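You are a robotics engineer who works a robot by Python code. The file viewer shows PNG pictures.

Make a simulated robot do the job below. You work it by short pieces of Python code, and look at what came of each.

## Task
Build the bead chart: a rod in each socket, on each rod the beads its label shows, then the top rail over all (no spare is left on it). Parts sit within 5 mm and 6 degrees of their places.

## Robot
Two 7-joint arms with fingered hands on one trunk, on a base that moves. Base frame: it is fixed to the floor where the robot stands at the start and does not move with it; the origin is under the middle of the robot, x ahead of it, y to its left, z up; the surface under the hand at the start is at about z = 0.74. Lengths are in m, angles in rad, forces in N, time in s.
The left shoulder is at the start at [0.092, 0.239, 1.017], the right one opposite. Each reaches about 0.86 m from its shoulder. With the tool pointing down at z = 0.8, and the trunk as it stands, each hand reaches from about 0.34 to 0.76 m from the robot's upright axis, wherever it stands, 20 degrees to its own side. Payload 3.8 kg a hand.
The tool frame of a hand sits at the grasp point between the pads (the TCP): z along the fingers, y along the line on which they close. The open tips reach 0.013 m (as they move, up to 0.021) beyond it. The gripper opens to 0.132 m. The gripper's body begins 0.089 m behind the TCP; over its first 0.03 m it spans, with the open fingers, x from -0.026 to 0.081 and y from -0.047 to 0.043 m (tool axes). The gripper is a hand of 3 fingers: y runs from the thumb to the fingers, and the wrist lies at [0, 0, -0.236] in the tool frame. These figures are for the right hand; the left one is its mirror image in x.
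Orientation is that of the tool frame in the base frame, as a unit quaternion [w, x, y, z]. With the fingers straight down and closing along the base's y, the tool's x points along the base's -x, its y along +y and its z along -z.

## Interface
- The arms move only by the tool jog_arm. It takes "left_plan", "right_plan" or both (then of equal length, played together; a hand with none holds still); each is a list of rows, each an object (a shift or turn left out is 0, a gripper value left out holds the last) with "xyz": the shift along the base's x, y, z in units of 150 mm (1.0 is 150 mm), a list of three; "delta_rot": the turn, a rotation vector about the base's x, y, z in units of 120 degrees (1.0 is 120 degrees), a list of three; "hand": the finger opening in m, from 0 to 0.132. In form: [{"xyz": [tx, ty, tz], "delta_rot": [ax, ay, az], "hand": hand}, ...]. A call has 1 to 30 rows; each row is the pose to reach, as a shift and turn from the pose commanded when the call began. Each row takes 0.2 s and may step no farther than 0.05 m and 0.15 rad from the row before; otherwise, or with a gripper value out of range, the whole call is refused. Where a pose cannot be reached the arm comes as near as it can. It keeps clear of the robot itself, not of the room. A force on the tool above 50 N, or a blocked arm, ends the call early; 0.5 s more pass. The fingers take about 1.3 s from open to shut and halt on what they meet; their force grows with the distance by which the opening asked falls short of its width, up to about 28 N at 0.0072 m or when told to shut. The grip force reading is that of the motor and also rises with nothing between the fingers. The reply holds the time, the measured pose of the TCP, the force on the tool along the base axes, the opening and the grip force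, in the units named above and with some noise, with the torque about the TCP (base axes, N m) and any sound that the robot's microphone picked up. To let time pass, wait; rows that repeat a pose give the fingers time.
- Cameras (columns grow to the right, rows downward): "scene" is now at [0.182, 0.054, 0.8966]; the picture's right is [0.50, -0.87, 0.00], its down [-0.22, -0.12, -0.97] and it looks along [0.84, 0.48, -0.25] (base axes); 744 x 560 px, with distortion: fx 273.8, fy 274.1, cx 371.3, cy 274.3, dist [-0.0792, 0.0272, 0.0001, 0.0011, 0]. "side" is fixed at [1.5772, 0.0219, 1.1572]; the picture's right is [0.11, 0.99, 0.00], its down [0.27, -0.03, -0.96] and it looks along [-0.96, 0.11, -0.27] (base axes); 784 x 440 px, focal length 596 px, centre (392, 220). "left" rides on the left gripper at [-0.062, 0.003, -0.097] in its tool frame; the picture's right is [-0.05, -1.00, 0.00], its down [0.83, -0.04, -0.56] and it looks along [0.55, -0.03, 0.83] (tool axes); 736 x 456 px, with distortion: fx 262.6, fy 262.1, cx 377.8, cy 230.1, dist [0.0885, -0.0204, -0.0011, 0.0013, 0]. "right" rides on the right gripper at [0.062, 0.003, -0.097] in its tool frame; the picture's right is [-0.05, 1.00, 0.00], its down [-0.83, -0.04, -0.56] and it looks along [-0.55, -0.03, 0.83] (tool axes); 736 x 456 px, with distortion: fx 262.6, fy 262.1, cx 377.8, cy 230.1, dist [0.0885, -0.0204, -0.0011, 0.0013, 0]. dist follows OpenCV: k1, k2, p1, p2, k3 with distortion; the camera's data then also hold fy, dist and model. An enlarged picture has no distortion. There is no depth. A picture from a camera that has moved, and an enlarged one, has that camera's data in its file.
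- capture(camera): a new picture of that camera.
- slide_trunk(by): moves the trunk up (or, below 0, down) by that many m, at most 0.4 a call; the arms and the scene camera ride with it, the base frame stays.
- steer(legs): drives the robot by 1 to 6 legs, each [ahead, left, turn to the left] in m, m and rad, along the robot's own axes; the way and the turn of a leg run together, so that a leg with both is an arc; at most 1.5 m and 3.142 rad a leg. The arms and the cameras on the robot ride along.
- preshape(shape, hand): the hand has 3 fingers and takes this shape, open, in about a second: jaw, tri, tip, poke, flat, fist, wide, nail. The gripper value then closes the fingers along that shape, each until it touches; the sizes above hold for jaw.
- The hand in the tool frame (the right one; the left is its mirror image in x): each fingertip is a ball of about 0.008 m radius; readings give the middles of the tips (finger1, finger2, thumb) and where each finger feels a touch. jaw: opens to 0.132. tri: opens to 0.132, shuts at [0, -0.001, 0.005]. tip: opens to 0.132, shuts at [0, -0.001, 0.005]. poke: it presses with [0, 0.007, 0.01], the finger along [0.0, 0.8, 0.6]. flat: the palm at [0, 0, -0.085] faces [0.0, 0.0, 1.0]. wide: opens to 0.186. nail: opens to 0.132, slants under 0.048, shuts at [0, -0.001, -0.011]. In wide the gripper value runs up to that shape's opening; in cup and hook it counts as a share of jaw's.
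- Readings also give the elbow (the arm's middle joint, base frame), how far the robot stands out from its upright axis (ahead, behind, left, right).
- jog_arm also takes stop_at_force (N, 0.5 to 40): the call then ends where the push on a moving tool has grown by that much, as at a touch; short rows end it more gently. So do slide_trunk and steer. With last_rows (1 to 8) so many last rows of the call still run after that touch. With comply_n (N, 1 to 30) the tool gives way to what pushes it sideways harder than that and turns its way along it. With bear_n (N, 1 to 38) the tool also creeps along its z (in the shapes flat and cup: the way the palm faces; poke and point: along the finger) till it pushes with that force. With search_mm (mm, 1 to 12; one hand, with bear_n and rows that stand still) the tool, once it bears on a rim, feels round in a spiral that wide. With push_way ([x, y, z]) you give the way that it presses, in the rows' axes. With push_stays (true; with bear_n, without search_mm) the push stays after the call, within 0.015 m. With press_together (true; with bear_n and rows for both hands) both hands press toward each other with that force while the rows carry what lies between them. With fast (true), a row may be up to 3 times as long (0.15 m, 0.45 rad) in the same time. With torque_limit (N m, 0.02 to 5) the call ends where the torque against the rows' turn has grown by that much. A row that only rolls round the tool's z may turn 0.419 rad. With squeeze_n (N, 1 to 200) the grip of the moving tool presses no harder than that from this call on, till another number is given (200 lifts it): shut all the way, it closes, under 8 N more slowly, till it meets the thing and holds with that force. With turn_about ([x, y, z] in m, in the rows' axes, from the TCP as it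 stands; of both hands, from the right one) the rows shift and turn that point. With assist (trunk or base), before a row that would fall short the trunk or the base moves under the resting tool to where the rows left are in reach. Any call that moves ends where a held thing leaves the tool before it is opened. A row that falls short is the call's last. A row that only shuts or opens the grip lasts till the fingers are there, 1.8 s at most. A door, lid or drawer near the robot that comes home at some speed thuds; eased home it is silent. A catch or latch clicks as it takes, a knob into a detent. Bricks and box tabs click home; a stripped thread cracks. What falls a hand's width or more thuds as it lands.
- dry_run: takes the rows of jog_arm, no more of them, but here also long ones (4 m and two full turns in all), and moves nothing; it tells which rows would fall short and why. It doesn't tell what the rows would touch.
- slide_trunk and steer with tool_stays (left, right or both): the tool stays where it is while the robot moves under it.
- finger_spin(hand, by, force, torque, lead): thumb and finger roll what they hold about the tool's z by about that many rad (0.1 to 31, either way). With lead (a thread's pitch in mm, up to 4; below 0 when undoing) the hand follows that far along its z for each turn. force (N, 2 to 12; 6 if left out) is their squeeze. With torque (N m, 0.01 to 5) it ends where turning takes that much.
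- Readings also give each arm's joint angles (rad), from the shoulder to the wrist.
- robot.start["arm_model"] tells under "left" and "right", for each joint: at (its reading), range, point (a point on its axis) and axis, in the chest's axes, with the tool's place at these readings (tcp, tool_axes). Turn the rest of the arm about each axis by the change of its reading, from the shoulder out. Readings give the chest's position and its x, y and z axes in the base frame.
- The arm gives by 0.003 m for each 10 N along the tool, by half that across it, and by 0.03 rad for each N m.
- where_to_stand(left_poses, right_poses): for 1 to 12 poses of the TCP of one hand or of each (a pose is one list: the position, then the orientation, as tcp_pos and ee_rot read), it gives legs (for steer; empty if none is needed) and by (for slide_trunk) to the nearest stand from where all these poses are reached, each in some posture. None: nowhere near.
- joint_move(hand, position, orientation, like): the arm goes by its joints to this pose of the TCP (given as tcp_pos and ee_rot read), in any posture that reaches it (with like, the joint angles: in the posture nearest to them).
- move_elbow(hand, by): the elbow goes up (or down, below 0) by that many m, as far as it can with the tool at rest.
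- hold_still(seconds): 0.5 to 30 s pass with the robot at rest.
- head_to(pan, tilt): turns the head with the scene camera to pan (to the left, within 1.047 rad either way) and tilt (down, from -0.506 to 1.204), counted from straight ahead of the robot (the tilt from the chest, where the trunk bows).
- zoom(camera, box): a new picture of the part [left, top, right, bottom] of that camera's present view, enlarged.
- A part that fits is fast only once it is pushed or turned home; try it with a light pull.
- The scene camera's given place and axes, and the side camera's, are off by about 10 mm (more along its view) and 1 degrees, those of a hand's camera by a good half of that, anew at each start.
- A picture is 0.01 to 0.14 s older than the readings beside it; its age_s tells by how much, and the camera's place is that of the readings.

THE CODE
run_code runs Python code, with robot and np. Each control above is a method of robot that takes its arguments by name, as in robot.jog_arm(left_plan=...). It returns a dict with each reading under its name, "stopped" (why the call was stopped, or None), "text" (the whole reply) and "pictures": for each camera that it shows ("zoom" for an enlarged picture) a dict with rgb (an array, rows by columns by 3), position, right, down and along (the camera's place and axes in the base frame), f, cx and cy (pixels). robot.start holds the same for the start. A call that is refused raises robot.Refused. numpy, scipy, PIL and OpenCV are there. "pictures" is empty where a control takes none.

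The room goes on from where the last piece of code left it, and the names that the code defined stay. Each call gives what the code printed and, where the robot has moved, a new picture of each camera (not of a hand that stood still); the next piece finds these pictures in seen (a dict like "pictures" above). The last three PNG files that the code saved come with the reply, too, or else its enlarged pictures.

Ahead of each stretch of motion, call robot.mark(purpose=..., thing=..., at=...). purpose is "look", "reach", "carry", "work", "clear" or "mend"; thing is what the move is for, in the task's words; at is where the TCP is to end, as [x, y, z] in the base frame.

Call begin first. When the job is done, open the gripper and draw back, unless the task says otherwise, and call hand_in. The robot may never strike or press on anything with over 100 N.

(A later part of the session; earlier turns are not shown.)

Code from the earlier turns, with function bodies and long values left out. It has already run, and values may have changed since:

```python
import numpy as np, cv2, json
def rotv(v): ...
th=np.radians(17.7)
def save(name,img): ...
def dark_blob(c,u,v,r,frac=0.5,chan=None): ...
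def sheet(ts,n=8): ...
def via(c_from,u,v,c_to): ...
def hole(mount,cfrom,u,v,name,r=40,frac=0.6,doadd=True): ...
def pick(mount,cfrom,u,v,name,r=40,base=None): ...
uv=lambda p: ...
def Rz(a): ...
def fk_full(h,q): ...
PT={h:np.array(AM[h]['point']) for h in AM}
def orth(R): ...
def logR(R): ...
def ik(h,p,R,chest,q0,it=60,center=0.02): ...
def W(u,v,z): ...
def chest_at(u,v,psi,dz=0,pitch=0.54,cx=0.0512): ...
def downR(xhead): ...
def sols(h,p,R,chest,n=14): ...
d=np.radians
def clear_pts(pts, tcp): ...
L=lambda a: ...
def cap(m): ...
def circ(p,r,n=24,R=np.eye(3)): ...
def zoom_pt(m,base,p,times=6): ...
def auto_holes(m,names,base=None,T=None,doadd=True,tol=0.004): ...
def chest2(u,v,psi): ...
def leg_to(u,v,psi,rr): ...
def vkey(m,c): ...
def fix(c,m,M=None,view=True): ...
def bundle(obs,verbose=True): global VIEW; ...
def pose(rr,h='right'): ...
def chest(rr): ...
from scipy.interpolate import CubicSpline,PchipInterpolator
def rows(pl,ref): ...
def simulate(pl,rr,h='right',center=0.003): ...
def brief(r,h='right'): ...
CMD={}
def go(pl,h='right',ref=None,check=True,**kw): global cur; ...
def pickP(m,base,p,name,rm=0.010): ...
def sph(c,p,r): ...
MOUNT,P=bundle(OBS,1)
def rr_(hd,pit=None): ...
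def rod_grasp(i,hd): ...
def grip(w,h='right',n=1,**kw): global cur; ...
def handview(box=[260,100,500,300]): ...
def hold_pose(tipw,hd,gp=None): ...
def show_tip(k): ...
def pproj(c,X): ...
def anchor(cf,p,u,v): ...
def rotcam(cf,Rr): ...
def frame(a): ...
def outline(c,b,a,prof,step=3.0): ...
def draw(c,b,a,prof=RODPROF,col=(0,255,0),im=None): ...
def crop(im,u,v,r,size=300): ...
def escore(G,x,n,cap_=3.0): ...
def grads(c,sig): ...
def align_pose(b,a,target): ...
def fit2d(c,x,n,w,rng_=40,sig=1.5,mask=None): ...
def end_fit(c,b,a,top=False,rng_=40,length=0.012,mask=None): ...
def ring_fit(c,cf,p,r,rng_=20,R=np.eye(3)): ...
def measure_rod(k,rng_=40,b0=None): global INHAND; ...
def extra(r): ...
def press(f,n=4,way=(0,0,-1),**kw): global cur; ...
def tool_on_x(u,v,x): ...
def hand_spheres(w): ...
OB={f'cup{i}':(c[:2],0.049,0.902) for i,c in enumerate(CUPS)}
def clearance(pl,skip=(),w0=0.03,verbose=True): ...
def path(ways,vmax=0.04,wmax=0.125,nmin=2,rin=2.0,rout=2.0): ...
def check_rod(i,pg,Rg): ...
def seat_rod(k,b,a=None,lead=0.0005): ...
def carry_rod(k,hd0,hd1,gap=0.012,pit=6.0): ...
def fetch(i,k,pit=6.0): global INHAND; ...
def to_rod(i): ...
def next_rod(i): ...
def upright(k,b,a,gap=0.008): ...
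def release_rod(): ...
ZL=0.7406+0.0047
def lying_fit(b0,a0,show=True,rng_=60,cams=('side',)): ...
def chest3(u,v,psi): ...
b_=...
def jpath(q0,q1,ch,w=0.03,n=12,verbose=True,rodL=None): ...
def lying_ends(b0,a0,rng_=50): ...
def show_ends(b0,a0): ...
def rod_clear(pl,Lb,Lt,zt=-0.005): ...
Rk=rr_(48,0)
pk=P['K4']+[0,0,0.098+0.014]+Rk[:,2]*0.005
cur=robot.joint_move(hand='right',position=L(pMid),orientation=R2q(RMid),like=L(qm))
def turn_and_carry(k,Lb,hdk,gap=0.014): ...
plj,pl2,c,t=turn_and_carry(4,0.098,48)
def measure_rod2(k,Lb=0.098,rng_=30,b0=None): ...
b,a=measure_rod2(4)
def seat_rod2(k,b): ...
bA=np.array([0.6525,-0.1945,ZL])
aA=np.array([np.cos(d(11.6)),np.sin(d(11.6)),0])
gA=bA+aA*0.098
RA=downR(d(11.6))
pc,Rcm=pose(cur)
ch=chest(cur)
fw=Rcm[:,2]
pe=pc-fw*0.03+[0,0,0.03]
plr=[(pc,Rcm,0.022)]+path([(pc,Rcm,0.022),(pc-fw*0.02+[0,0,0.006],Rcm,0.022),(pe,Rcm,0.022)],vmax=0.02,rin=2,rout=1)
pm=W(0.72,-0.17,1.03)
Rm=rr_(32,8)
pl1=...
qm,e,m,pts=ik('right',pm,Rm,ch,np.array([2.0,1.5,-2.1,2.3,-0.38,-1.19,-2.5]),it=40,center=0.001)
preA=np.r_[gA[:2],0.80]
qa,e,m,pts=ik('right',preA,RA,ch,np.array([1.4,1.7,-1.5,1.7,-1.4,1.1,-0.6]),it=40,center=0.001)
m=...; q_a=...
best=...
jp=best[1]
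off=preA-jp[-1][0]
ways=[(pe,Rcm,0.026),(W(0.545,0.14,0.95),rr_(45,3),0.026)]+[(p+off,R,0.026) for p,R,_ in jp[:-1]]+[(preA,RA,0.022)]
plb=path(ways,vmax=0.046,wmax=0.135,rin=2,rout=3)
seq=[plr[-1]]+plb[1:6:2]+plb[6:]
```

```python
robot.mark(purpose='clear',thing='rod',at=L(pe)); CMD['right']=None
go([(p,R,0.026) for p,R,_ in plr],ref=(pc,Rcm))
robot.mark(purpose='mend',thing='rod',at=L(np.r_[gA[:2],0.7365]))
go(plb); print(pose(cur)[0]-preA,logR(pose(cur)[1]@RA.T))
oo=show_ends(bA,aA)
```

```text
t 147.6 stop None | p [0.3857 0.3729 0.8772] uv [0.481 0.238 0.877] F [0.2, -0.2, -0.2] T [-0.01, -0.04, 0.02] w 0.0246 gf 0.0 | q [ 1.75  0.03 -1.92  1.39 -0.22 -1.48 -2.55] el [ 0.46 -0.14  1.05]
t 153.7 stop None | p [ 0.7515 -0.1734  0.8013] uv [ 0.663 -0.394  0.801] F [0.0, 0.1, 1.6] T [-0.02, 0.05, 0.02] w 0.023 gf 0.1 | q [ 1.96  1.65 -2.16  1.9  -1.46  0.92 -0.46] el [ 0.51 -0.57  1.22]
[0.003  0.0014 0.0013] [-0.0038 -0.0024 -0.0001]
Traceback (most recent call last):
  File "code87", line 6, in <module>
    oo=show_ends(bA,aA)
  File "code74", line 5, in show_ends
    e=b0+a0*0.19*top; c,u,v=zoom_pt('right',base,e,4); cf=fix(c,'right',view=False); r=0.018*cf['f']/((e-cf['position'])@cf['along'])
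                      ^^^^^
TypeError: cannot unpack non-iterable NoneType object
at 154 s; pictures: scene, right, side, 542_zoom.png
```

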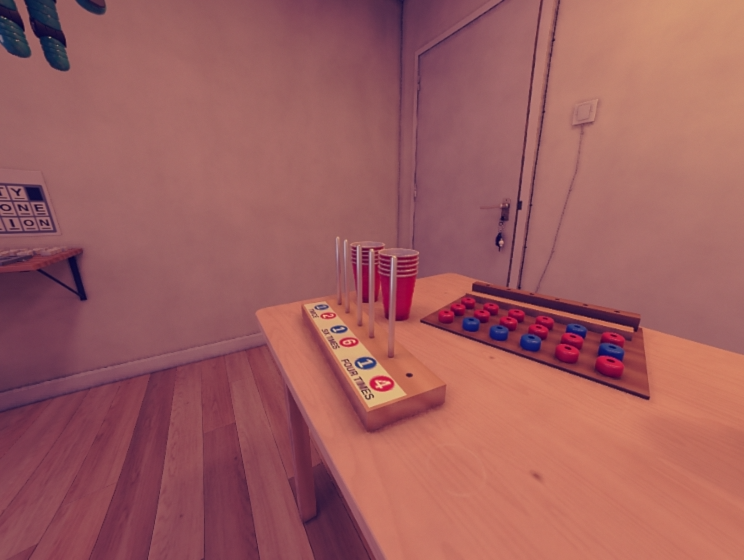

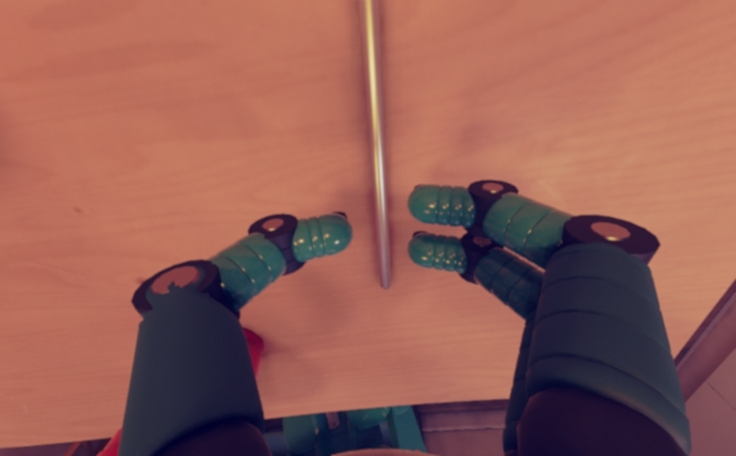

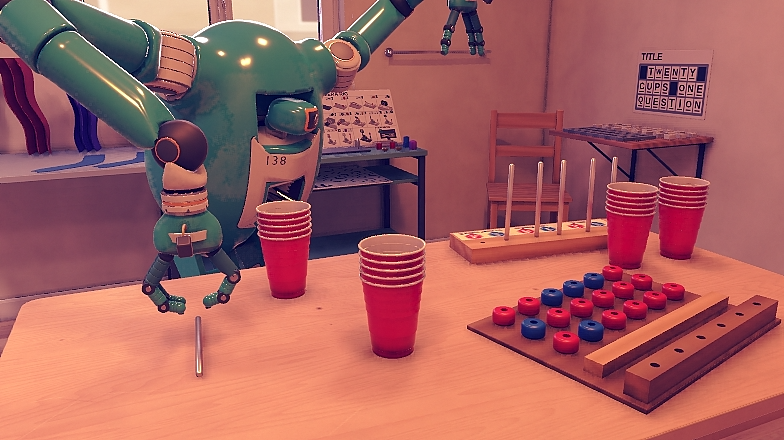

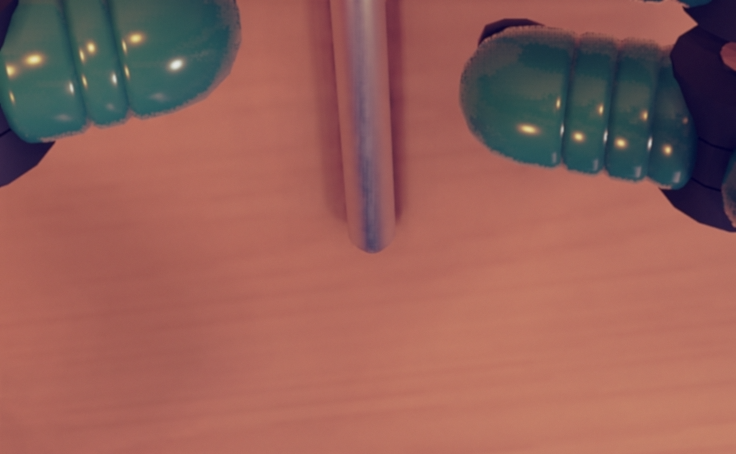

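```python
base=cap('right'); ims=[]; oo=[]
for s in (0.0,0.16):
    e=bA+aA*s; c,u,v=zoom_pt('right',base,e,4); cf=fix(c,'right',view=False); r=0.018*cf['f']/((e-cf['position'])@cf['along'])
    ims.append(crop(draw(cf,bA,aA),u,v,r,360)); oo.append((cf,u,v,r/180))
save('m',np.hstack(ims))
```

```text
at 154 s; pictures: m.png
```

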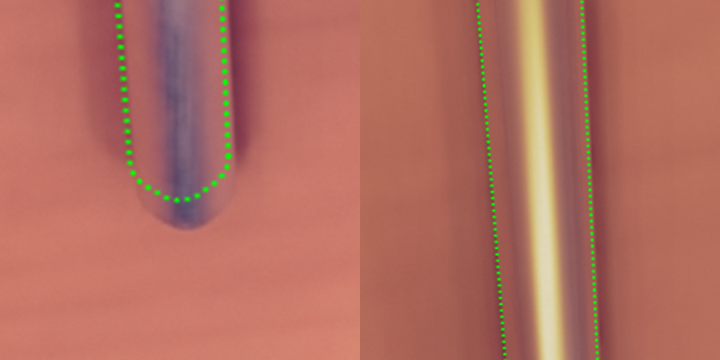

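```python
bA=bA-aA*0.004+RA[:,1]*0.0003; gA=bA+aA*0.098
pt,Rt=pose(cur); pc,Rcm=CMD['right']; tgt=pc+(np.r_[gA[:2],0.739]+RA[:,1]*0.0005-pt)
go(path([(pc,Rcm,0.022),(tgt+[0,0,0.02],Rcm,0.019),(tgt,Rcm,0.019)],vmax=0.018,rin=1.5,rout=3))
press(4,n=6)
assert cur.get('right_touch') is not None
cur=robot.jog_arm(right_plan=[{'hand':0.0}]*4,squeeze_n=7.5,bear_n=3); brief(cur); extra(cur); print(cur['right_fingertips'])
save('a',robot.zoom(camera='right',box=[280,150,480,320])['pictures']['zoom']['rgb'])
```

```text
t 155.3 stop None | p [ 0.7422 -0.1777  0.7391] uv [ 0.653 -0.395  0.739] F [-0.1, -0.4, 0.3] T [-0.02, -0.01, 0.02] w 0.0188 gf 0.0 | q [ 1.78  1.56 -2.13  1.86 -1.55  0.77 -0.38] el [ 0.53 -0.56  1.19]
t 156.7 stop None | p [ 0.7424 -0.1767  0.7373] uv [ 0.654 -0.394  0.737] F [-1.7, -1.4, 4.0] T [0.03, 0.01, -0.02] w 0.0191 gf 0.1 | q [ 1.78  1.56 -2.13  1.86 -1.55  0.76 -0.38] el [ 0.53 -0.56  1.19]
    ['right_mean force: [-0.14, -0.39, 2.43]', 'right_touch: [[0.0105, 0.0162, -0.0028], [-0.0106, 0.0156, -0.0029], [-0.0002, -0.0191, -0.0026]]']
t 158.0 stop None | p [ 0.7422 -0.1766  0.7361] uv [ 0.653 -0.394  0.736] F [0.0, 0.2, 1.3] T [0.0, 0.03, 0.0] w 0.0074 gf 7.6 | q [ 1.78  1.56 -2.13  1.85 -1.55  0.76 -0.38] el [ 0.53 -0.56  1.19]
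    ['right_mean force: [-0.11, -0.19, 2.49]', 'right_touch: [[0.0105, 0.0042, -0.0085], [-0.0119, 0.0048, -0.0091], [0.0001, -0.0062, -0.0111]]']
[[0.0122, 0.0108, -0.0121], [-0.0118, 0.0089, -0.0114], [-0.0001, -0.012, -0.0131]]
at 158 s; pictures: scene, right, side, a.png
```

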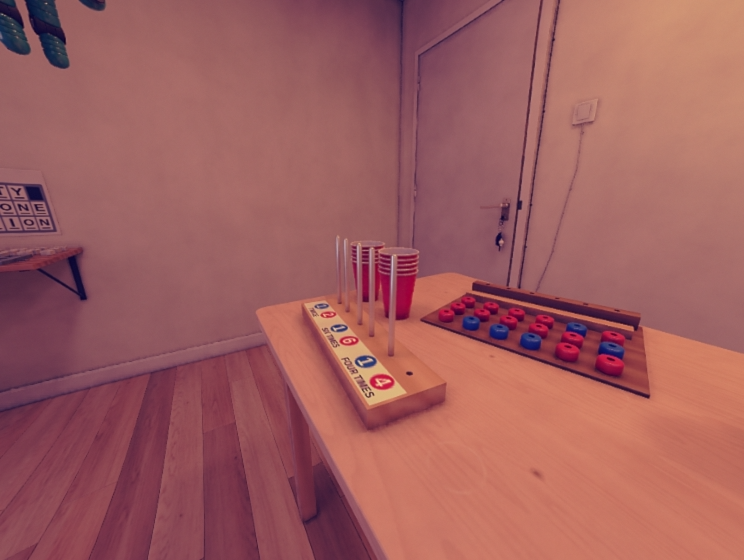

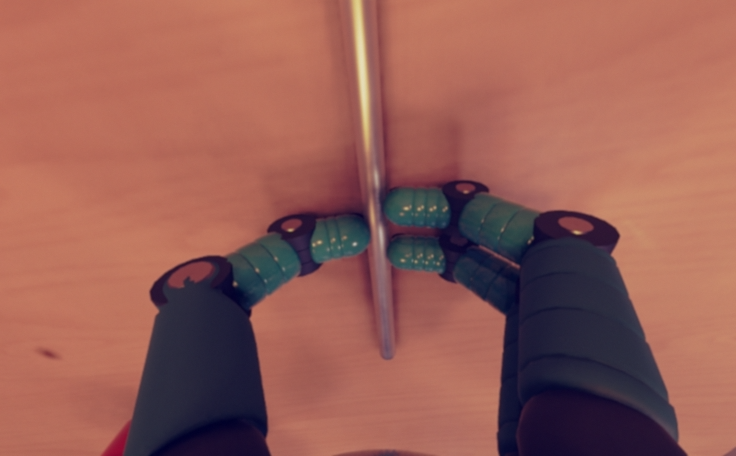

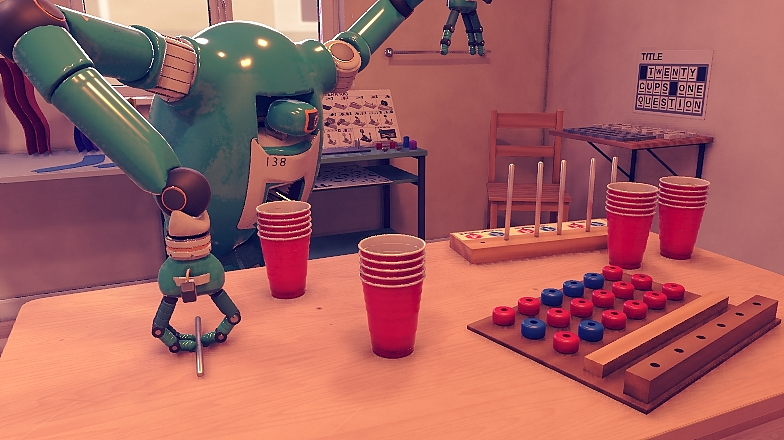

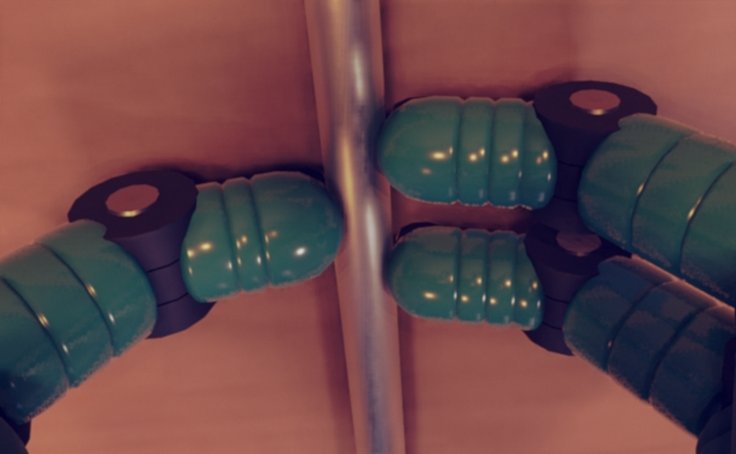

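```python
pc,Rcm=pose(cur); CMD['right']=None
go([(pc+[0,0,0.008*i],Rcm,None) for i in (1,2,3)]); extra(cur); print(cur['right_fingertips'])
save('a',robot.zoom(camera='right',box=[280,150,480,320])['pictures']['zoom']['rgb'])
if not cur['stopped']:
    ch=chest(cur); q0=np.array(cur['right_joint angles']); pc,Rcm=CMD['right']
    pUp=W(0.68,-0.39,0.87); q=q0
    for s in (0.25,0.5,0.75,1): q,e,m,pts=ik('right',pc+(pUp-pc)*s,Rcm,ch,q,it=14,center=0.001)
    pm=W(0.72,-0.12,1.06); Rm=rr_(33,0)
    qm,e,m,pts=ik('right',pm,Rm,ch,np.array([2.04,1.45,-2.1,2.3,-0.38,-1.19,-2.5]),it=40,center=0.001); print(q.round(2),qm.round(2),round(m,2))
    jp=jpath(q,qm,ch,n=16,verbose=False); off=pUp-jp[0][0]
    plj=path([(pc,Rcm,None),(pc+[0,0,0.04],Rcm,None)]+[(p+off,R,None) for p,R,_ in jp],vmax=0.038,wmax=0.12,rin=3,rout=2)
    print(len(plj)); simulate(plj,cur,center=0.0005); clearance(plj); rod_clear(plj,0.098,0.092)
    print(robot.dry_run(right_plan=rows(plj,(pc,Rcm)))['text'])
```

```text
t 159.1 stop None | p [ 0.741  -0.1767  0.7614] uv [ 0.652 -0.394  0.761] F [-0.1, 0.7, -0.9] T [0.01, 0.0, -0.03] w 0.0046 gf 7.1 | q [ 1.82  1.61 -2.11  1.9  -1.54  0.83 -0.4 ] el [ 0.52 -0.57  1.2 ]
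    ['right_touch: [[0.0106, 0.0032, -0.0068], [-0.0122, 0.0024, -0.0069], [0.0012, -0.0056, -0.0061]]']
[[0.0119, 0.0084, -0.0119], [-0.0121, 0.0091, -0.0115], [0.0, -0.0116, -0.0134]]
[ 1.97  1.73 -1.94  1.87 -1.39  1.15 -0.53] [ 2.01  1.38 -2.01  2.34 -0.32 -1.3  -2.56] 0.17
27
0 [ 0.65 -0.39  0.77] [ 1.82  1.62 -2.1   1.89 -1.53  0.84 -0.41] e0 m0.47 c0.08 [ 0.52 -0.57  1.2 ]
3 [ 0.67 -0.39  0.85] [ 1.96  1.74 -2.    1.91 -1.43  1.08 -0.5 ] e0 m0.57 c0.16 [ 0.49 -0.59  1.22]
6 [ 0.68 -0.33  0.87] [ 1.95  1.71 -1.91  1.91 -1.31  0.96 -0.69] e0 m0.60 c0.15 [ 0.5  -0.59  1.22]
9 [ 0.67 -0.24  0.88] [ 1.88  1.67 -1.84  1.97 -1.21  0.7  -0.9 ] e0 m0.55 c0.12 [ 0.51 -0.58  1.22]
12 [ 0.66 -0.17  0.92] [ 1.81  1.64 -1.75  2.03 -1.13  0.42 -1.11] e0 m0.49 c0.10 [ 0.52 -0.57  1.21]
15 [ 0.66 -0.1   0.96] [ 1.93  1.58 -1.9   2.09 -1.4   0.03 -0.97] e0 m0.42 c0.11 [ 0.53 -0.55  1.22]
18 [ 0.68 -0.07  1.01] [ 2.3   1.41 -2.38  2.16 -0.9  -0.52 -1.53] e0 m0.19 c0.12 [ 0.54 -0.51  1.26]
21 [ 0.7  -0.07  1.05] [ 2.32  1.33 -2.42  2.23 -0.62 -0.93 -1.91] e0 m0.15 c0.11 [ 0.55 -0.48  1.27]
24 [ 0.72 -0.11  1.06] [ 2.33  1.26 -2.42  2.3  -0.38 -1.28 -2.22] e0 m0.14 c0.11 [ 0.55 -0.46  1.28]
26 [ 0.72 -0.12  1.06] [ 2.32  1.24 -2.41  2.33 -0.31 -1.38 -2.32] e0 m0.15 c0.11 [ 0.55 -0.45  1.28]
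clear [('cup1', (0.0402, 13)), ('cup0', (0.096, 10)), ('K4', (0.3498, 18)), ('K3', (0.41, 18))]
rod clear (0.019, 'cup1', 10) lowest 0.766
every row is in reach
right fingertips at the last pose, as now bent (base frame): [[0.722, 0.09, 1.072], [0.722, 0.09, 1.048], [0.705, 0.102, 1.06]]
at 159 s; pictures: scene, right, side, a.png
```

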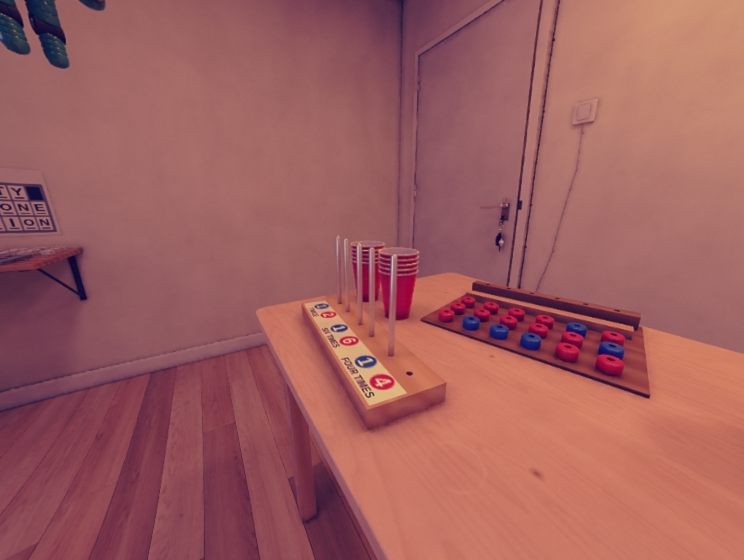

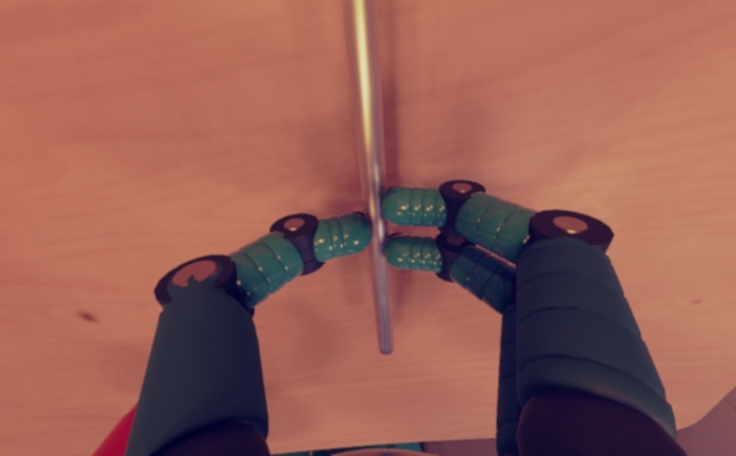

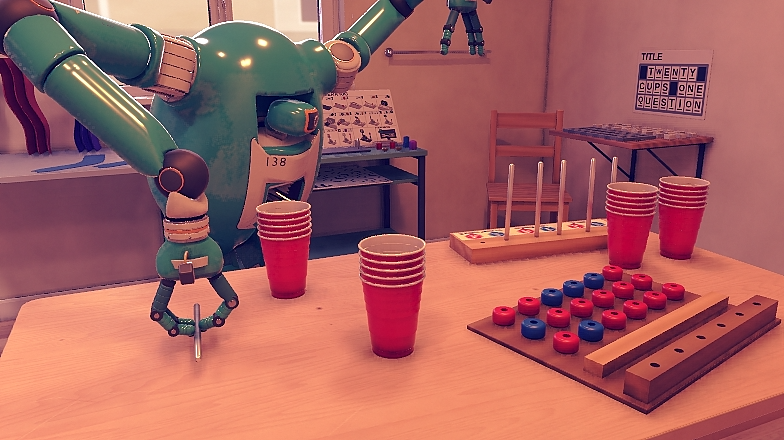

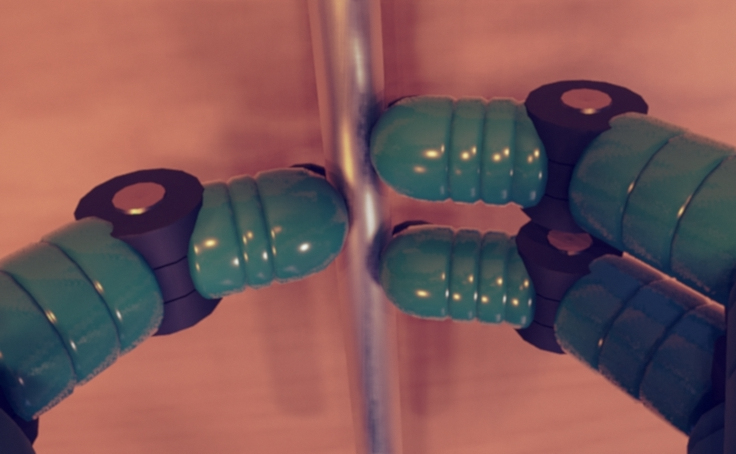

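```python
pUp=W(0.68,-0.39,0.905); q=q0
for s in (0.25,0.5,0.75,1): q,e,m,pts=ik('right',pc+(pUp-pc)*s,Rcm,ch,q,it=14,center=0.001)
pm=W(0.71,-0.09,1.06); Rm=rr_(36,0)
qm,e,m,pts=ik('right',pm,Rm,ch,np.array([2.04,1.45,-2.1,2.3,-0.38,-1.19,-2.5]),it=40,center=0.001)
jp=jpath(q,qm,ch,n=16,verbose=False); off=pUp-jp[0][0]
plj=path([(pc,Rcm,None),(pc+[0,0,0.04],Rcm,None)]+[(p+off,R,None) for p,R,_ in jp],vmax=0.038,wmax=0.12,rin=3,rout=2)
print(len(plj)); simulate(plj,cur,center=0.0005); assert clearance(plj)>0.03 and rod_clear(plj,0.096,0.094)>0.025
Rk=rr_(46,0); pk=P['K5']+[0,0,0.096+0.014]+Rk[:,2]*0.005
robot.mark(purpose='mend',thing='rod',at=L(pk-[0,0,0.04]))
go(plj); extra(cur); assert not cur['stopped']
b_=uv(pk)
pl2=path([plj[-1],(W(b_[0]+0.10,b_[1]-0.125,1.0),rr_(42,0),None),(pk+[0,0,0.03],Rk,None),(pk,Rk,None)],vmax=0.036,rin=2,rout=4)
simulate(pl2+[(pk-[0,0,0.02],Rk,None),(pk-[0,0,0.042],Rk,None)],cur,center=0.001); clearance(pl2); rod_clear(pl2,0.096,0.094)
print(robot.dry_run(right_plan=rows(pl2+[(pk-[0,0,0.042],Rk,None)],CMD['right']))['text'])
```

```text
28
0 [ 0.65 -0.39  0.77] [ 1.82  1.62 -2.1   1.89 -1.53  0.84 -0.41] e0 m0.47 c0.08 [ 0.52 -0.57  1.2 ]
3 [ 0.66 -0.39  0.85] [ 1.97  1.75 -2.    1.94 -1.44  1.09 -0.48] e0 m0.57 c0.16 [ 0.49 -0.6   1.22]
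6 [ 0.68 -0.35  0.9 ] [ 2.02  1.75 -1.89  1.9  -1.31  1.13 -0.63] e0 m0.61 c0.18 [ 0.49 -0.59  1.23]
9 [ 0.67 -0.27  0.91] [ 1.96  1.7  -1.83  1.95 -1.21  0.87 -0.84] e0 m0.56 c0.15 [ 0.5  -0.58  1.23]
12 [ 0.66 -0.18  0.93] [ 1.89  1.65 -1.76  2.   -1.12  0.59 -1.05] e0 m0.51 c0.13 [ 0.51 -0.57  1.22]
15 [ 0.66 -0.11  0.97] [ 1.81  1.6  -1.68  2.06 -1.12  0.27 -1.19] e0 m0.45 c0.12 [ 0.52 -0.56  1.21]
18 [ 0.66 -0.06  1.01] [ 2.31  1.42 -2.32  2.12 -1.06 -0.33 -1.31] e0 m0.24 c0.13 [ 0.54 -0.51  1.27]
21 [ 0.68 -0.05  1.05] [ 2.36  1.29 -2.42  2.19 -0.72 -0.79 -1.74] e0 m0.15 c0.12 [ 0.55 -0.47  1.28]
24 [ 0.7  -0.07  1.06] [ 2.36  1.2  -2.43  2.26 -0.45 -1.17 -2.08] e0 m0.14 c0.11 [ 0.55 -0.44  1.29]
27 [ 0.71 -0.09  1.06] [ 2.35  1.15 -2.42  2.3  -0.29 -1.38 -2.27] e0 m0.14 c0.11 [ 0.56 -0.42  1.28]
clear [('cup1', (0.0487, 13)), ('cup0', (0.1042, 11)), ('K4', (0.3325, 19)), ('K3', (0.3922, 20))]
rod clear (0.024, 'cup0', 12) lowest 0.766
Traceback (most recent call last):
  File "code91", line 8, in <module>
    print(len(plj)); simulate(plj,cur,center=0.0005); assert clearance(plj)>0.03 and rod_clear(plj,0.096,0.094)>0.025
                                                             ^^^^^^^^^^^^^^^^^^^^^^^^^^^^^^^^^^^^^^^^^^^^^^^^^^^^^^^^
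AssertionError
at 159 s; pictures: none, as the robot has not moved
```

```python
pUp=W(0.69,-0.39,0.92); q=q0
for s in (0.25,0.5,0.75,1): q,e,m,pts=ik('right',pc+(pUp-pc)*s,Rcm,ch,q,it=14,center=0.001)
jp=jpath(q,qm,ch,n=16,verbose=False); off=pUp-jp[0][0]
plj=path([(pc,Rcm,None),(pc+[0,0,0.04],Rcm,None)]+[(p+off,R,None) for p,R,_ in jp],vmax=0.038,wmax=0.12,rin=3,rout=2)
print(len(plj)); assert clearance(plj)>0.03 and rod_clear(plj,0.096,0.094)>0.025
Rk=rr_(46,0); pk=P['K5']+[0,0,0.096+0.014]+Rk[:,2]*0.005
robot.mark(purpose='mend',thing='rod',at=L(pk-[0,0,0.04]))
go(plj); extra(cur); assert not cur['stopped']
b_=uv(pk)
pl2=path([plj[-1],(W(b_[0]+0.10,b_[1]-0.125,1.0),rr_(42,0),None),(pk+[0,0,0.03],Rk,None),(pk,Rk,None)],vmax=0.036,rin=2,rout=4)
simulate(pl2+[(pk-[0,0,0.02],Rk,None),(pk-[0,0,0.042],Rk,None)],cur,center=0.001); clearance(pl2); rod_clear(pl2,0.096,0.094)
print(robot.dry_run(right_plan=rows(pl2+[(pk-[0,0,0.042],Rk,None)],CMD['right']))['text'])
```

```text
28
clear [('cup1', (0.0456, 13)), ('cup0', (0.112, 27)), ('K4', (0.3346, 20)), ('K3', (0.3928, 20))]
rod clear (0.036, 'cup0', 12) lowest 0.766
t 165.0 stop None | p [0.7027 0.1297 1.06  ] uv [ 0.709 -0.09   1.06 ] F [-0.6, 0.7, 0.0] T [-0.04, 0.01, -0.01] w 0.0039 gf 7.1 | q [ 2.14  1.26 -2.17  2.31 -0.32 -1.32 -2.45] el [ 0.56 -0.46  1.24]
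    ['right_touch: [[0.0124, 0.0025, -0.006], [-0.0129, 0.0026, -0.0063], [-0.0001, -0.0059, -0.0046]]']
0 [ 0.71 -0.08  1.06] [ 2.13  1.24 -2.14  2.31 -0.3  -1.34 -2.47] e0 m0.20 c0.10 [ 0.57 -0.45  1.24]
3 [ 0.66 -0.01  1.04] [ 2.06  0.97 -2.03  2.26 -0.21 -1.51 -2.5 ] e0 m0.25 c0.08 [ 0.58 -0.37  1.22]
6 [0.6  0.07 1.01] [ 1.99  0.67 -1.95  2.11 -0.16 -1.62 -2.53] e0 m0.39 c0.09 [ 0.57 -0.28  1.18]
9 [0.54 0.14 0.97] [ 1.94  0.39 -1.9   1.9  -0.12 -1.65 -2.55] e0 m0.36 c0.11 [ 0.54 -0.2   1.14]
12 [0.49 0.21 0.92] [ 1.86  0.14 -1.91  1.62 -0.13 -1.61 -2.54] e0 m0.40 c0.10 [ 0.49 -0.15  1.09]
15 [0.49 0.21 0.88] [ 1.79  0.09 -1.96  1.52 -0.18 -1.59 -2.51] e0 m0.42 c0.06 [ 0.48 -0.14  1.07]
17 [0.49 0.21 0.84] [ 1.71  0.03 -2.01  1.4  -0.23 -1.55 -2.46] e0 m0.43 c0.02 [ 0.47 -0.14  1.03]
clear [('K4', (0.0217, 15)), ('cup0', (0.0878, 4)), ('K3', (0.0924, 15)), ('cup1', (0.1321, 2))]
rod clear (0.044, 'K4', 13) lowest 0.789
every row is in reach
right fingertips at the last pose, as now bent (base frame): [[0.408, 0.332, 0.855], [0.408, 0.332, 0.831], [0.389, 0.34, 0.843]]
at 165 s; pictures: scene, right, side
```

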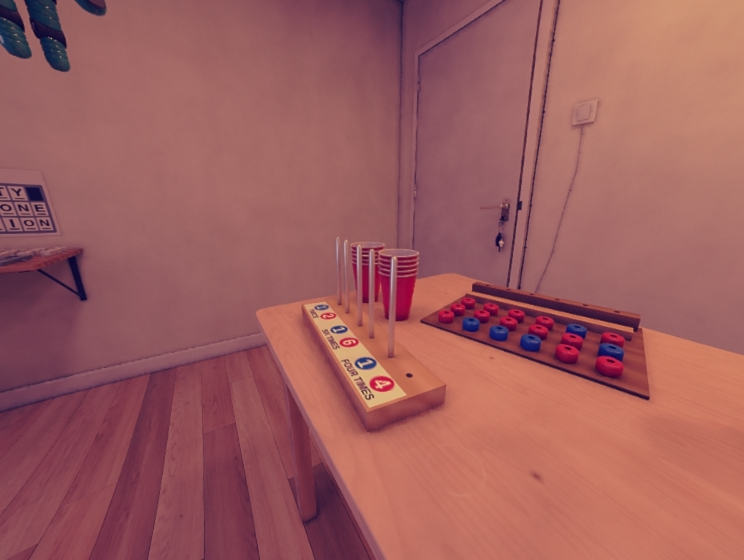

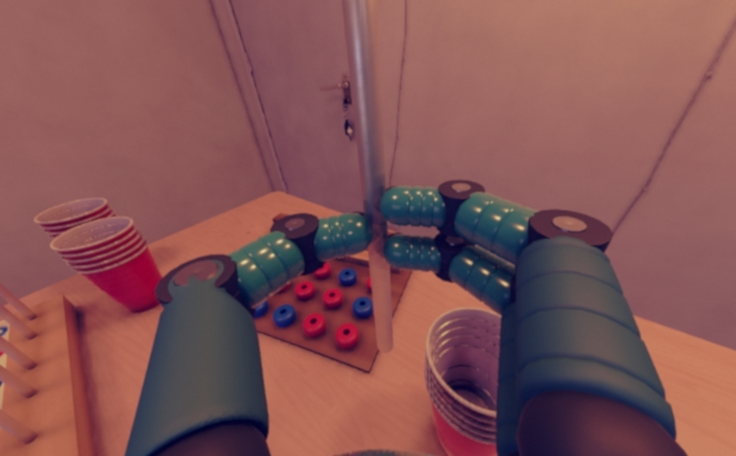

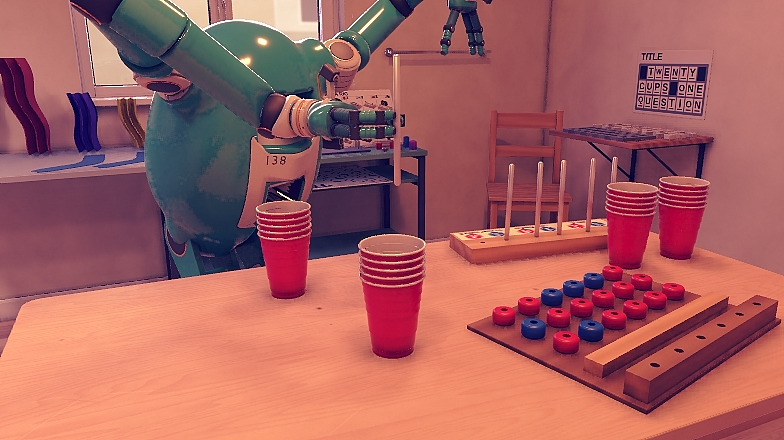

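```python
go(pl2); extra(cur); assert not cur['stopped']
b,a=measure_rod2(5,Lb=0.095)
```

```text
t 168.6 stop None | p [0.4055 0.3464 0.8848] uv [0.492 0.207 0.885] F [-0.1, 1.5, -1.1] T [-0.03, 0.02, 0.02] w 0.0037 gf 7.2 | q [ 1.79  0.08 -1.96  1.52 -0.17 -1.58 -2.49] el [ 0.48 -0.15  1.07]
    ['right_touch: [[0.0088, 0.0035, -0.006], [-0.0133, 0.0027, -0.006], [-0.0005, -0.0066, -0.0052]]']
right hole shift [10.25  4.  ] 0.89 | side hole shift [0.25 0.25] 0.78 | 
foot-hole mm [-3.1 -0.2 18. ] res [-0.  -0.3 -0.6 -0.   0.   0.5 -0.4 -0.4] scores [np.float64(0.77), np.float64(0.61), np.float64(0.63)] 
axis [0.0162 0.003  0.9999] tilt 0.95 in tool [0.9999 0.0117 0.0075] len below pinch 0.0919
at 169 s; pictures: scene, right, side, m.png
```

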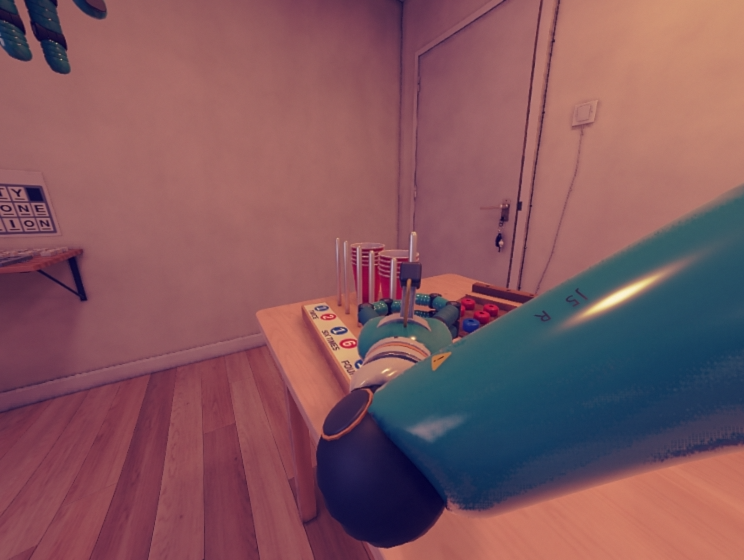

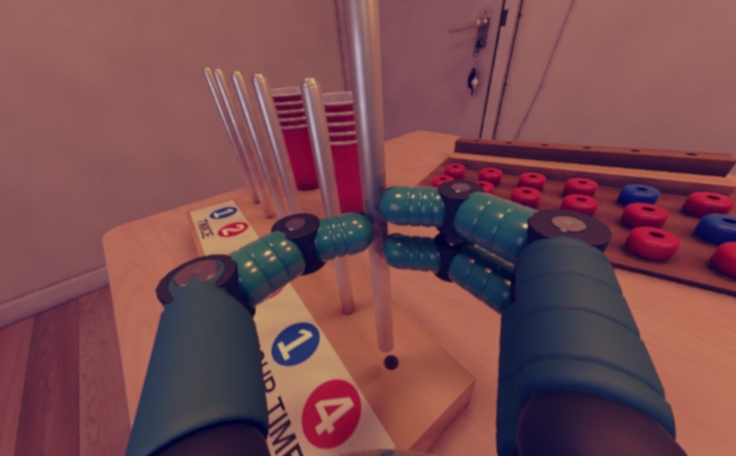

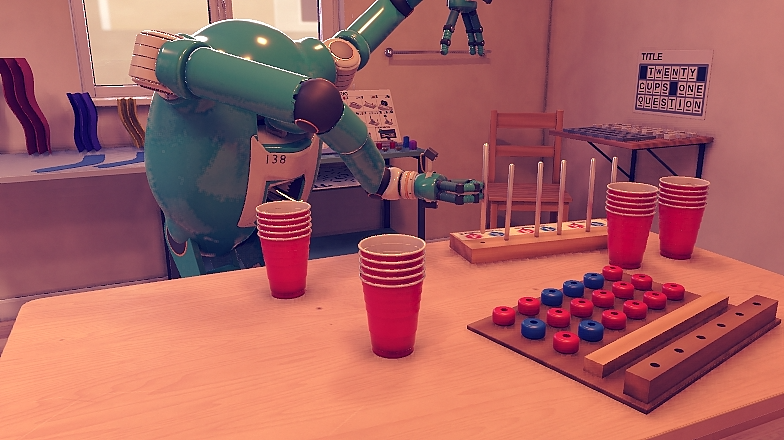

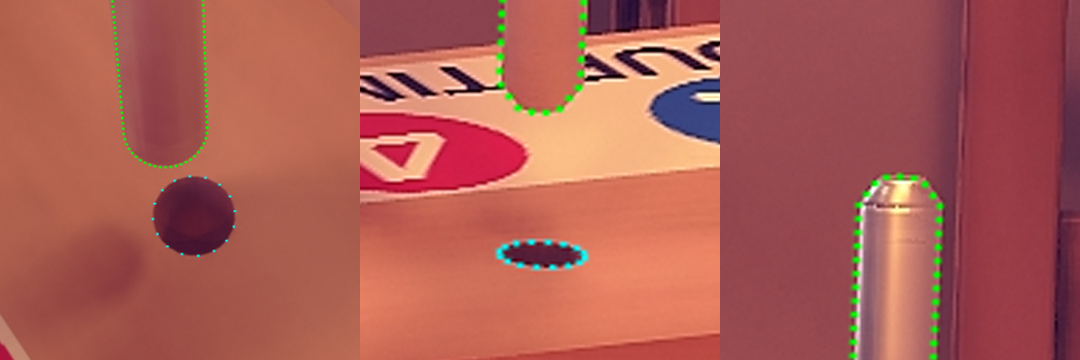

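```python
seat_rod2(5,b)
```

```text
t 171.7 stop stopped in row 13 (right hand): the force on the tool changed by as much as was asked; the commanded pose now lies on the row's line, as far along as the tool got | p [0.407  0.3461 0.8413] uv [0.493 0.206 0.841] F [-1.1, 0.2, -1.1] T [0.01, 0.07, -0.01] w 0.003 gf 7.7 | q [ 1.7   0.03 -2.02  1.39 -0.22 -1.54 -2.44] el [ 0.47 -0.15  1.04]
    ['right_touch: [[0.0146, 0.0045, -0.0034], [-0.0135, 0.0025, -0.0049], [-0.0048, -0.0062, -0.0039]]', "stopped in row 13 (right hand): the force on the tool changed by as much as was asked; the commanded pose now lies on the row's line, as far along as the tool got"]
depth in socket mm 25.5
at 172 s; pictures: scene, right, side, m.png
```

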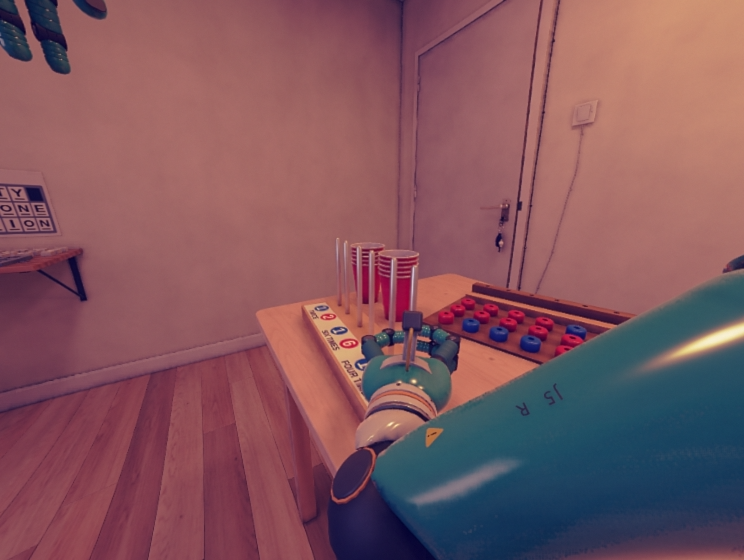

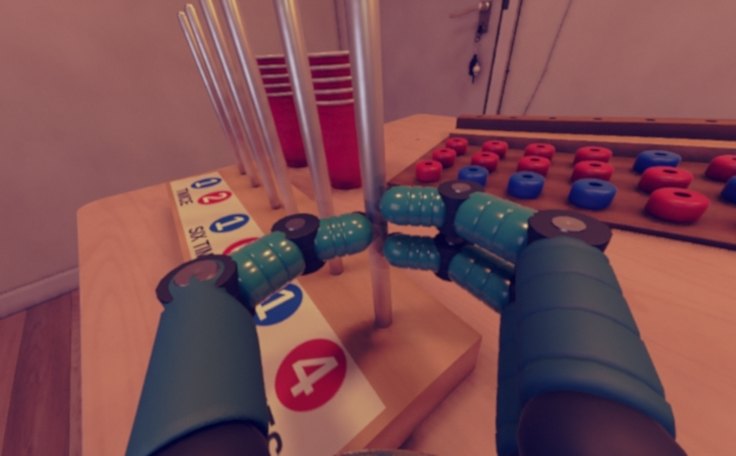

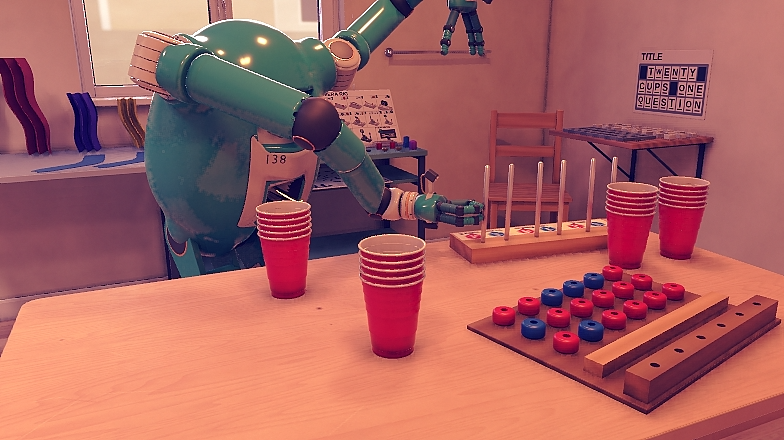

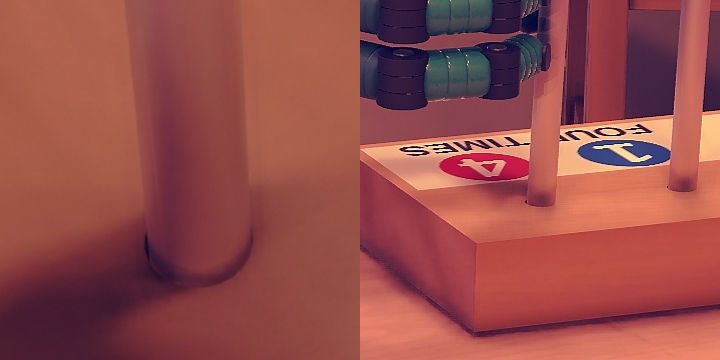

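```python
OB['K5']=(P['K5'][:2],0.006,0.94)
def chest4(u,v,psi,dz):
    f=dz/0.105; return W(u,v,1.025+dz)+Rz(psi)@np.array([0.048-0.025*f,-0.002,0]), Rz(psi)@rotv([0,0.54-0.195*f,0])
def arm_clear(pts,tcp):
    segs=[(pts[1],pts[3],0.06),(pts[3],pts[5],0.052)]; best=1
    for a,b,r in segs:
        for s in np.linspace(0,1,10):
            p=a+(b-a)*s
            for n,(xy,rr,zt_) in OB.items(): best=min(best,np.hypot(max(np.linalg.norm(p[:2]-xy)-rr,0),max(p[2]-zt_,0))-r)
    return best
RBd=downR(d(-103)); qB=np.array([1.7,0.9,-1.4,1.0,1.7,-1.3,-1.9]); qT=np.array([2.2,0.8,-1.3,2.0,1.9,-1.5,-0.9])
for (su,sv,dp,dz) in [(0.34,0.02,35,0.105),(0.34,0.04,35,0.05),(0.33,0.06,35,0.02),(0.35,0.05,45,0.05),(0.36,0.08,40,0.02)]:
    ch=chest4(0,0,th+d(dp),dz); s0=uv(ch[0]+ch[1]@PT['right'][1]); u0,v0=su-s0[0],sv-s0[1]; ch=chest4(u0,v0,th+d(dp),dz)
    print((su,sv,dp,dz),'robot',round(u0,3),round(v0,3),'sh z',s0[2].round(2))
    for nm in ('B00','B20','B22','B24','B25','B15','K0','K3','K4','K5','rail'):
        if nm=='rail': p=np.array([0.808,0.513,0.765]); R=downR(d(-58))
        else: p=P[nm]+([0,0,-0.006] if nm[0]=='B' else [0,0,0.19]); R=RBd
        q,e,m,pts=ik('right',p,R,ch,qT if nm[0]=='K' else qB,it=40,center=0.01)
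        print(f'   {nm} e{e*1000:.0f} m{m:.2f} c{arm_clear(pts,p):.2f} j4 {q[3]:.2f}',end=' |')
    print()
```

```text
(0.34, 0.02, 35, 0.105) robot 0.152 0.174 sh z 1.15
   B00 e0 m0.87 c0.11 j4 1.64 |   B20 e0 m0.71 c0.11 j4 0.97 |   B22 e0 m0.67 c0.15 j4 0.99 |   B24 e0 m0.63 c0.14 j4 0.79 |   B25 e0 m0.49 c0.11 j4 0.53 |   B15 e0 m0.65 c0.09 j4 1.08 |   K0 e0 m0.41 c0.18 j4 1.31 |   K3 e0 m0.39 c0.21 j4 2.13 |   K4 e0 m0.14 c0.21 j4 2.37 |   K5 e24 m0.01 c0.21 j4 2.50 |   rail e19 m0.01 c0.12 j4 0.04 |
(0.34, 0.04, 35, 0.05) robot 0.139 0.186 sh z 1.09
   B00 e0 m0.81 c0.10 j4 1.70 |   B20 e0 m0.63 c0.10 j4 1.06 |   B22 e0 m0.60 c0.13 j4 1.11 |   B24 e0 m0.55 c0.12 j4 0.98 |   B25 e0 m0.53 c0.10 j4 0.81 |   B15 e0 m0.57 c0.09 j4 1.24 |   K0 e0 m0.32 c0.14 j4 1.36 |   K3 e0 m0.38 c0.17 j4 2.14 |   K4 e0 m0.15 c0.19 j4 2.37 |   K5 e8 m0.01 c0.19 j4 2.50 |   rail e0 m0.08 c0.10 j4 0.25 |
(0.33, 0.06, 35, 0.02) robot 0.123 0.201 sh z 1.06
   B00 e0 m0.78 c0.10 j4 1.68 |   B20 e0 m0.57 c0.10 j4 1.01 |   B22 e0 m0.54 c0.13 j4 1.11 |   B24 e0 m0.51 c0.10 j4 1.00 |   B25 e0 m0.49 c0.07 j4 0.87 |   B15 e0 m0.52 c0.09 j4 1.28 |   K0 e0 m0.26 c0.11 j4 1.40 |   K3 e0 m0.32 c0.15 j4 2.13 |   K4 e0 m0.17 c0.16 j4 2.35 |   K5 e0 m0.03 c0.17 j4 2.48 |   rail e0 m0.02 c0.07 j4 0.20 |
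(0.35, 0.05, 45, 0.05) robot 0.127 0.158 sh z 1.09
   B00 e0 m0.65 c0.11 j4 1.76 |   B20 e0 m0.72 c0.11 j4 1.14 |   B22 e0 m0.65 c0.13 j4 1.20 |   B24 e0 m0.59 c0.13 j4 1.09 |   B25 e0 m0.56 c0.10 j4 0.95 |   B15 e0 m0.60 c0.09 j4 1.32 |   K0 e0 m0.32 c0.13 j4 1.44 |   K3 e0 m0.33 c0.16 j4 2.19 |   K4 e0 m0.10 c0.18 j4 2.41 |   K5 e33 m0.01 c0.18 j4 2.50 |   rail e0 m0.26 c0.12 j4 0.60 |
(0.36, 0.08, 40, 0.02) robot 0.141 0.202 sh z 1.06
   B00 e0 m0.58 c0.11 j4 1.81 |   B20 e0 m0.67 c0.11 j4 1.23 |   B22 e0 m0.61 c0.12 j4 1.33 |   B24 e0 m0.55 c0.10 j4 1.26 |   B25 e0 m0.52 c0.08 j4 1.16 |   B15 e0 m0.56 c0.09 j4 1.48 |   K0 e0 m0.28 c0.10 j4 1.55 |   K3 e0 m0.27 c0.13 j4 2.25 |   K4 e0 m0.06 c0.14 j4 2.45 |   K5 e43 m0.01 c0.14 j4 2.50 |   rail e0 m0.34 c0.10 j4 0.85 |
at 172 s; pictures: none, as the robot has not moved
```

```python
pc,Rcm=pose(cur); ch=chest(cur); fw=Rcm[:,2]
pe=pc-fw*0.03+[0,0,0.03]
plr=[(pc,Rcm,0.026)]+path([(pc,Rcm,0.026),(pc-fw*0.02+[0,0,0.006],Rcm,0.026),(pe,Rcm,0.026)],vmax=0.02,rin=2,rout=1)
# stand for the beads
psiB=th+d(35); ch2=chest4(0,0,psiB,0.045); s0=uv(ch2[0]+ch2[1]@PT['right'][1]); standB=(0.33-s0[0],-0.005-s0[1]); print(standB)
x,y,h=cur['robot x, y, heading']
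def before(p,R): return Rz(h-psiB)@(p-W(*standB,0))+[x,y,0]+[0,0,0.06], Rz(h-psiB)@R
pH,RH=before(W(0.70,0.22,0.98),RBd); print(uv(pH))
pl=path([(pe,Rcm,0.026),(W(0.53,0.09,0.96),rotv(Rcm[:,2]*d(8))@rr_(43,14),0.035),(W(0.62,-0.03,1.02),rotv(rr_(35,50)[:,2]*d(75))@rr_(35,50),0.045),(pH,RH,0.052)],vmax=0.044,wmax=0.135,rin=2,rout=2)
print(len(pl)); simulate(plr+pl,cur,center=0.001); clearance(plr+pl)
print(robot.dry_run(right_plan=rows(([plr[-1]]+pl)[:30],(pc,Rcm)))['text'])
```

```text
(np.float64(0.12827424493983564), np.float64(0.13977759180263655))
[ 0.6758 -0.1928  1.04  ]
29
0 [0.49 0.21 0.84] [ 1.7   0.03 -2.02  1.38 -0.22 -1.54 -2.45] e0 m0.43 c0.02 [ 0.46 -0.15  1.04]
3 [0.47 0.19 0.86] [ 1.73  0.07 -1.99  1.55 -0.22 -1.65 -2.49] e0 m0.36 c0.04 [ 0.47 -0.15  1.05]
6 [0.49 0.16 0.9 ] [ 1.8   0.22 -1.93  1.78 -0.15 -1.68 -2.51] e0 m0.33 c0.09 [ 0.51 -0.17  1.09]
9 [0.54 0.07 0.97] [ 1.93  0.66 -1.76  2.21  0.15 -1.53 -2.51] e0 m0.31 c0.13 [ 0.57 -0.28  1.17]
12 [0.57 0.03 0.99] [ 1.95  0.86 -1.58  2.26  0.49 -1.42 -2.39] e0 m0.25 c0.16 [ 0.58 -0.34  1.2 ]
15 [0.59 0.01 1.01] [ 1.94  0.96 -1.44  2.22  0.77 -1.39 -2.23] e0 m0.29 c0.17 [ 0.58 -0.37  1.21]
18 [ 0.61 -0.02  1.02] [ 1.92  1.03 -1.33  2.16  0.99 -1.39 -2.05] e0 m0.36 c0.19 [ 0.58 -0.39  1.21]
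21 [ 0.63 -0.06  1.03] [ 1.9   1.13 -1.25  2.1   1.19 -1.41 -1.87] e0 m0.42 c0.20 [ 0.58 -0.42  1.21]
24 [ 0.65 -0.1   1.03] [ 1.89  1.2  -1.2   2.    1.4  -1.48 -1.69] e0 m0.51 c0.22 [ 0.57 -0.44  1.22]
27 [ 0.66 -0.14  1.04] [ 1.89  1.24 -1.19  1.87  1.57 -1.57 -1.52] e0 m0.44 c0.23 [ 0.57 -0.46  1.22]
30 [ 0.67 -0.17  1.04] [ 1.9   1.26 -1.2   1.73  1.72 -1.67 -1.32] e0 m0.34 c0.23 [ 0.57 -0.46  1.22]
33 [ 0.68 -0.19  1.04] [ 1.89  1.27 -1.21  1.63  1.8  -1.73 -1.18] e0 m0.28 c0.23 [ 0.57 -0.47  1.22]
clear [('K5', (0.0055, 2)), ('K4', (0.0224, 0)), ('K3', (0.0939, 0)), ('cup1', (0.1333, 29))]
every row is in reach
right fingertips at the last pose, as now bent (base frame): [[0.691, 0.014, 1.051], [0.699, 0.036, 1.051], [0.714, 0.018, 1.052]]
at 172 s; pictures: scene, side
```

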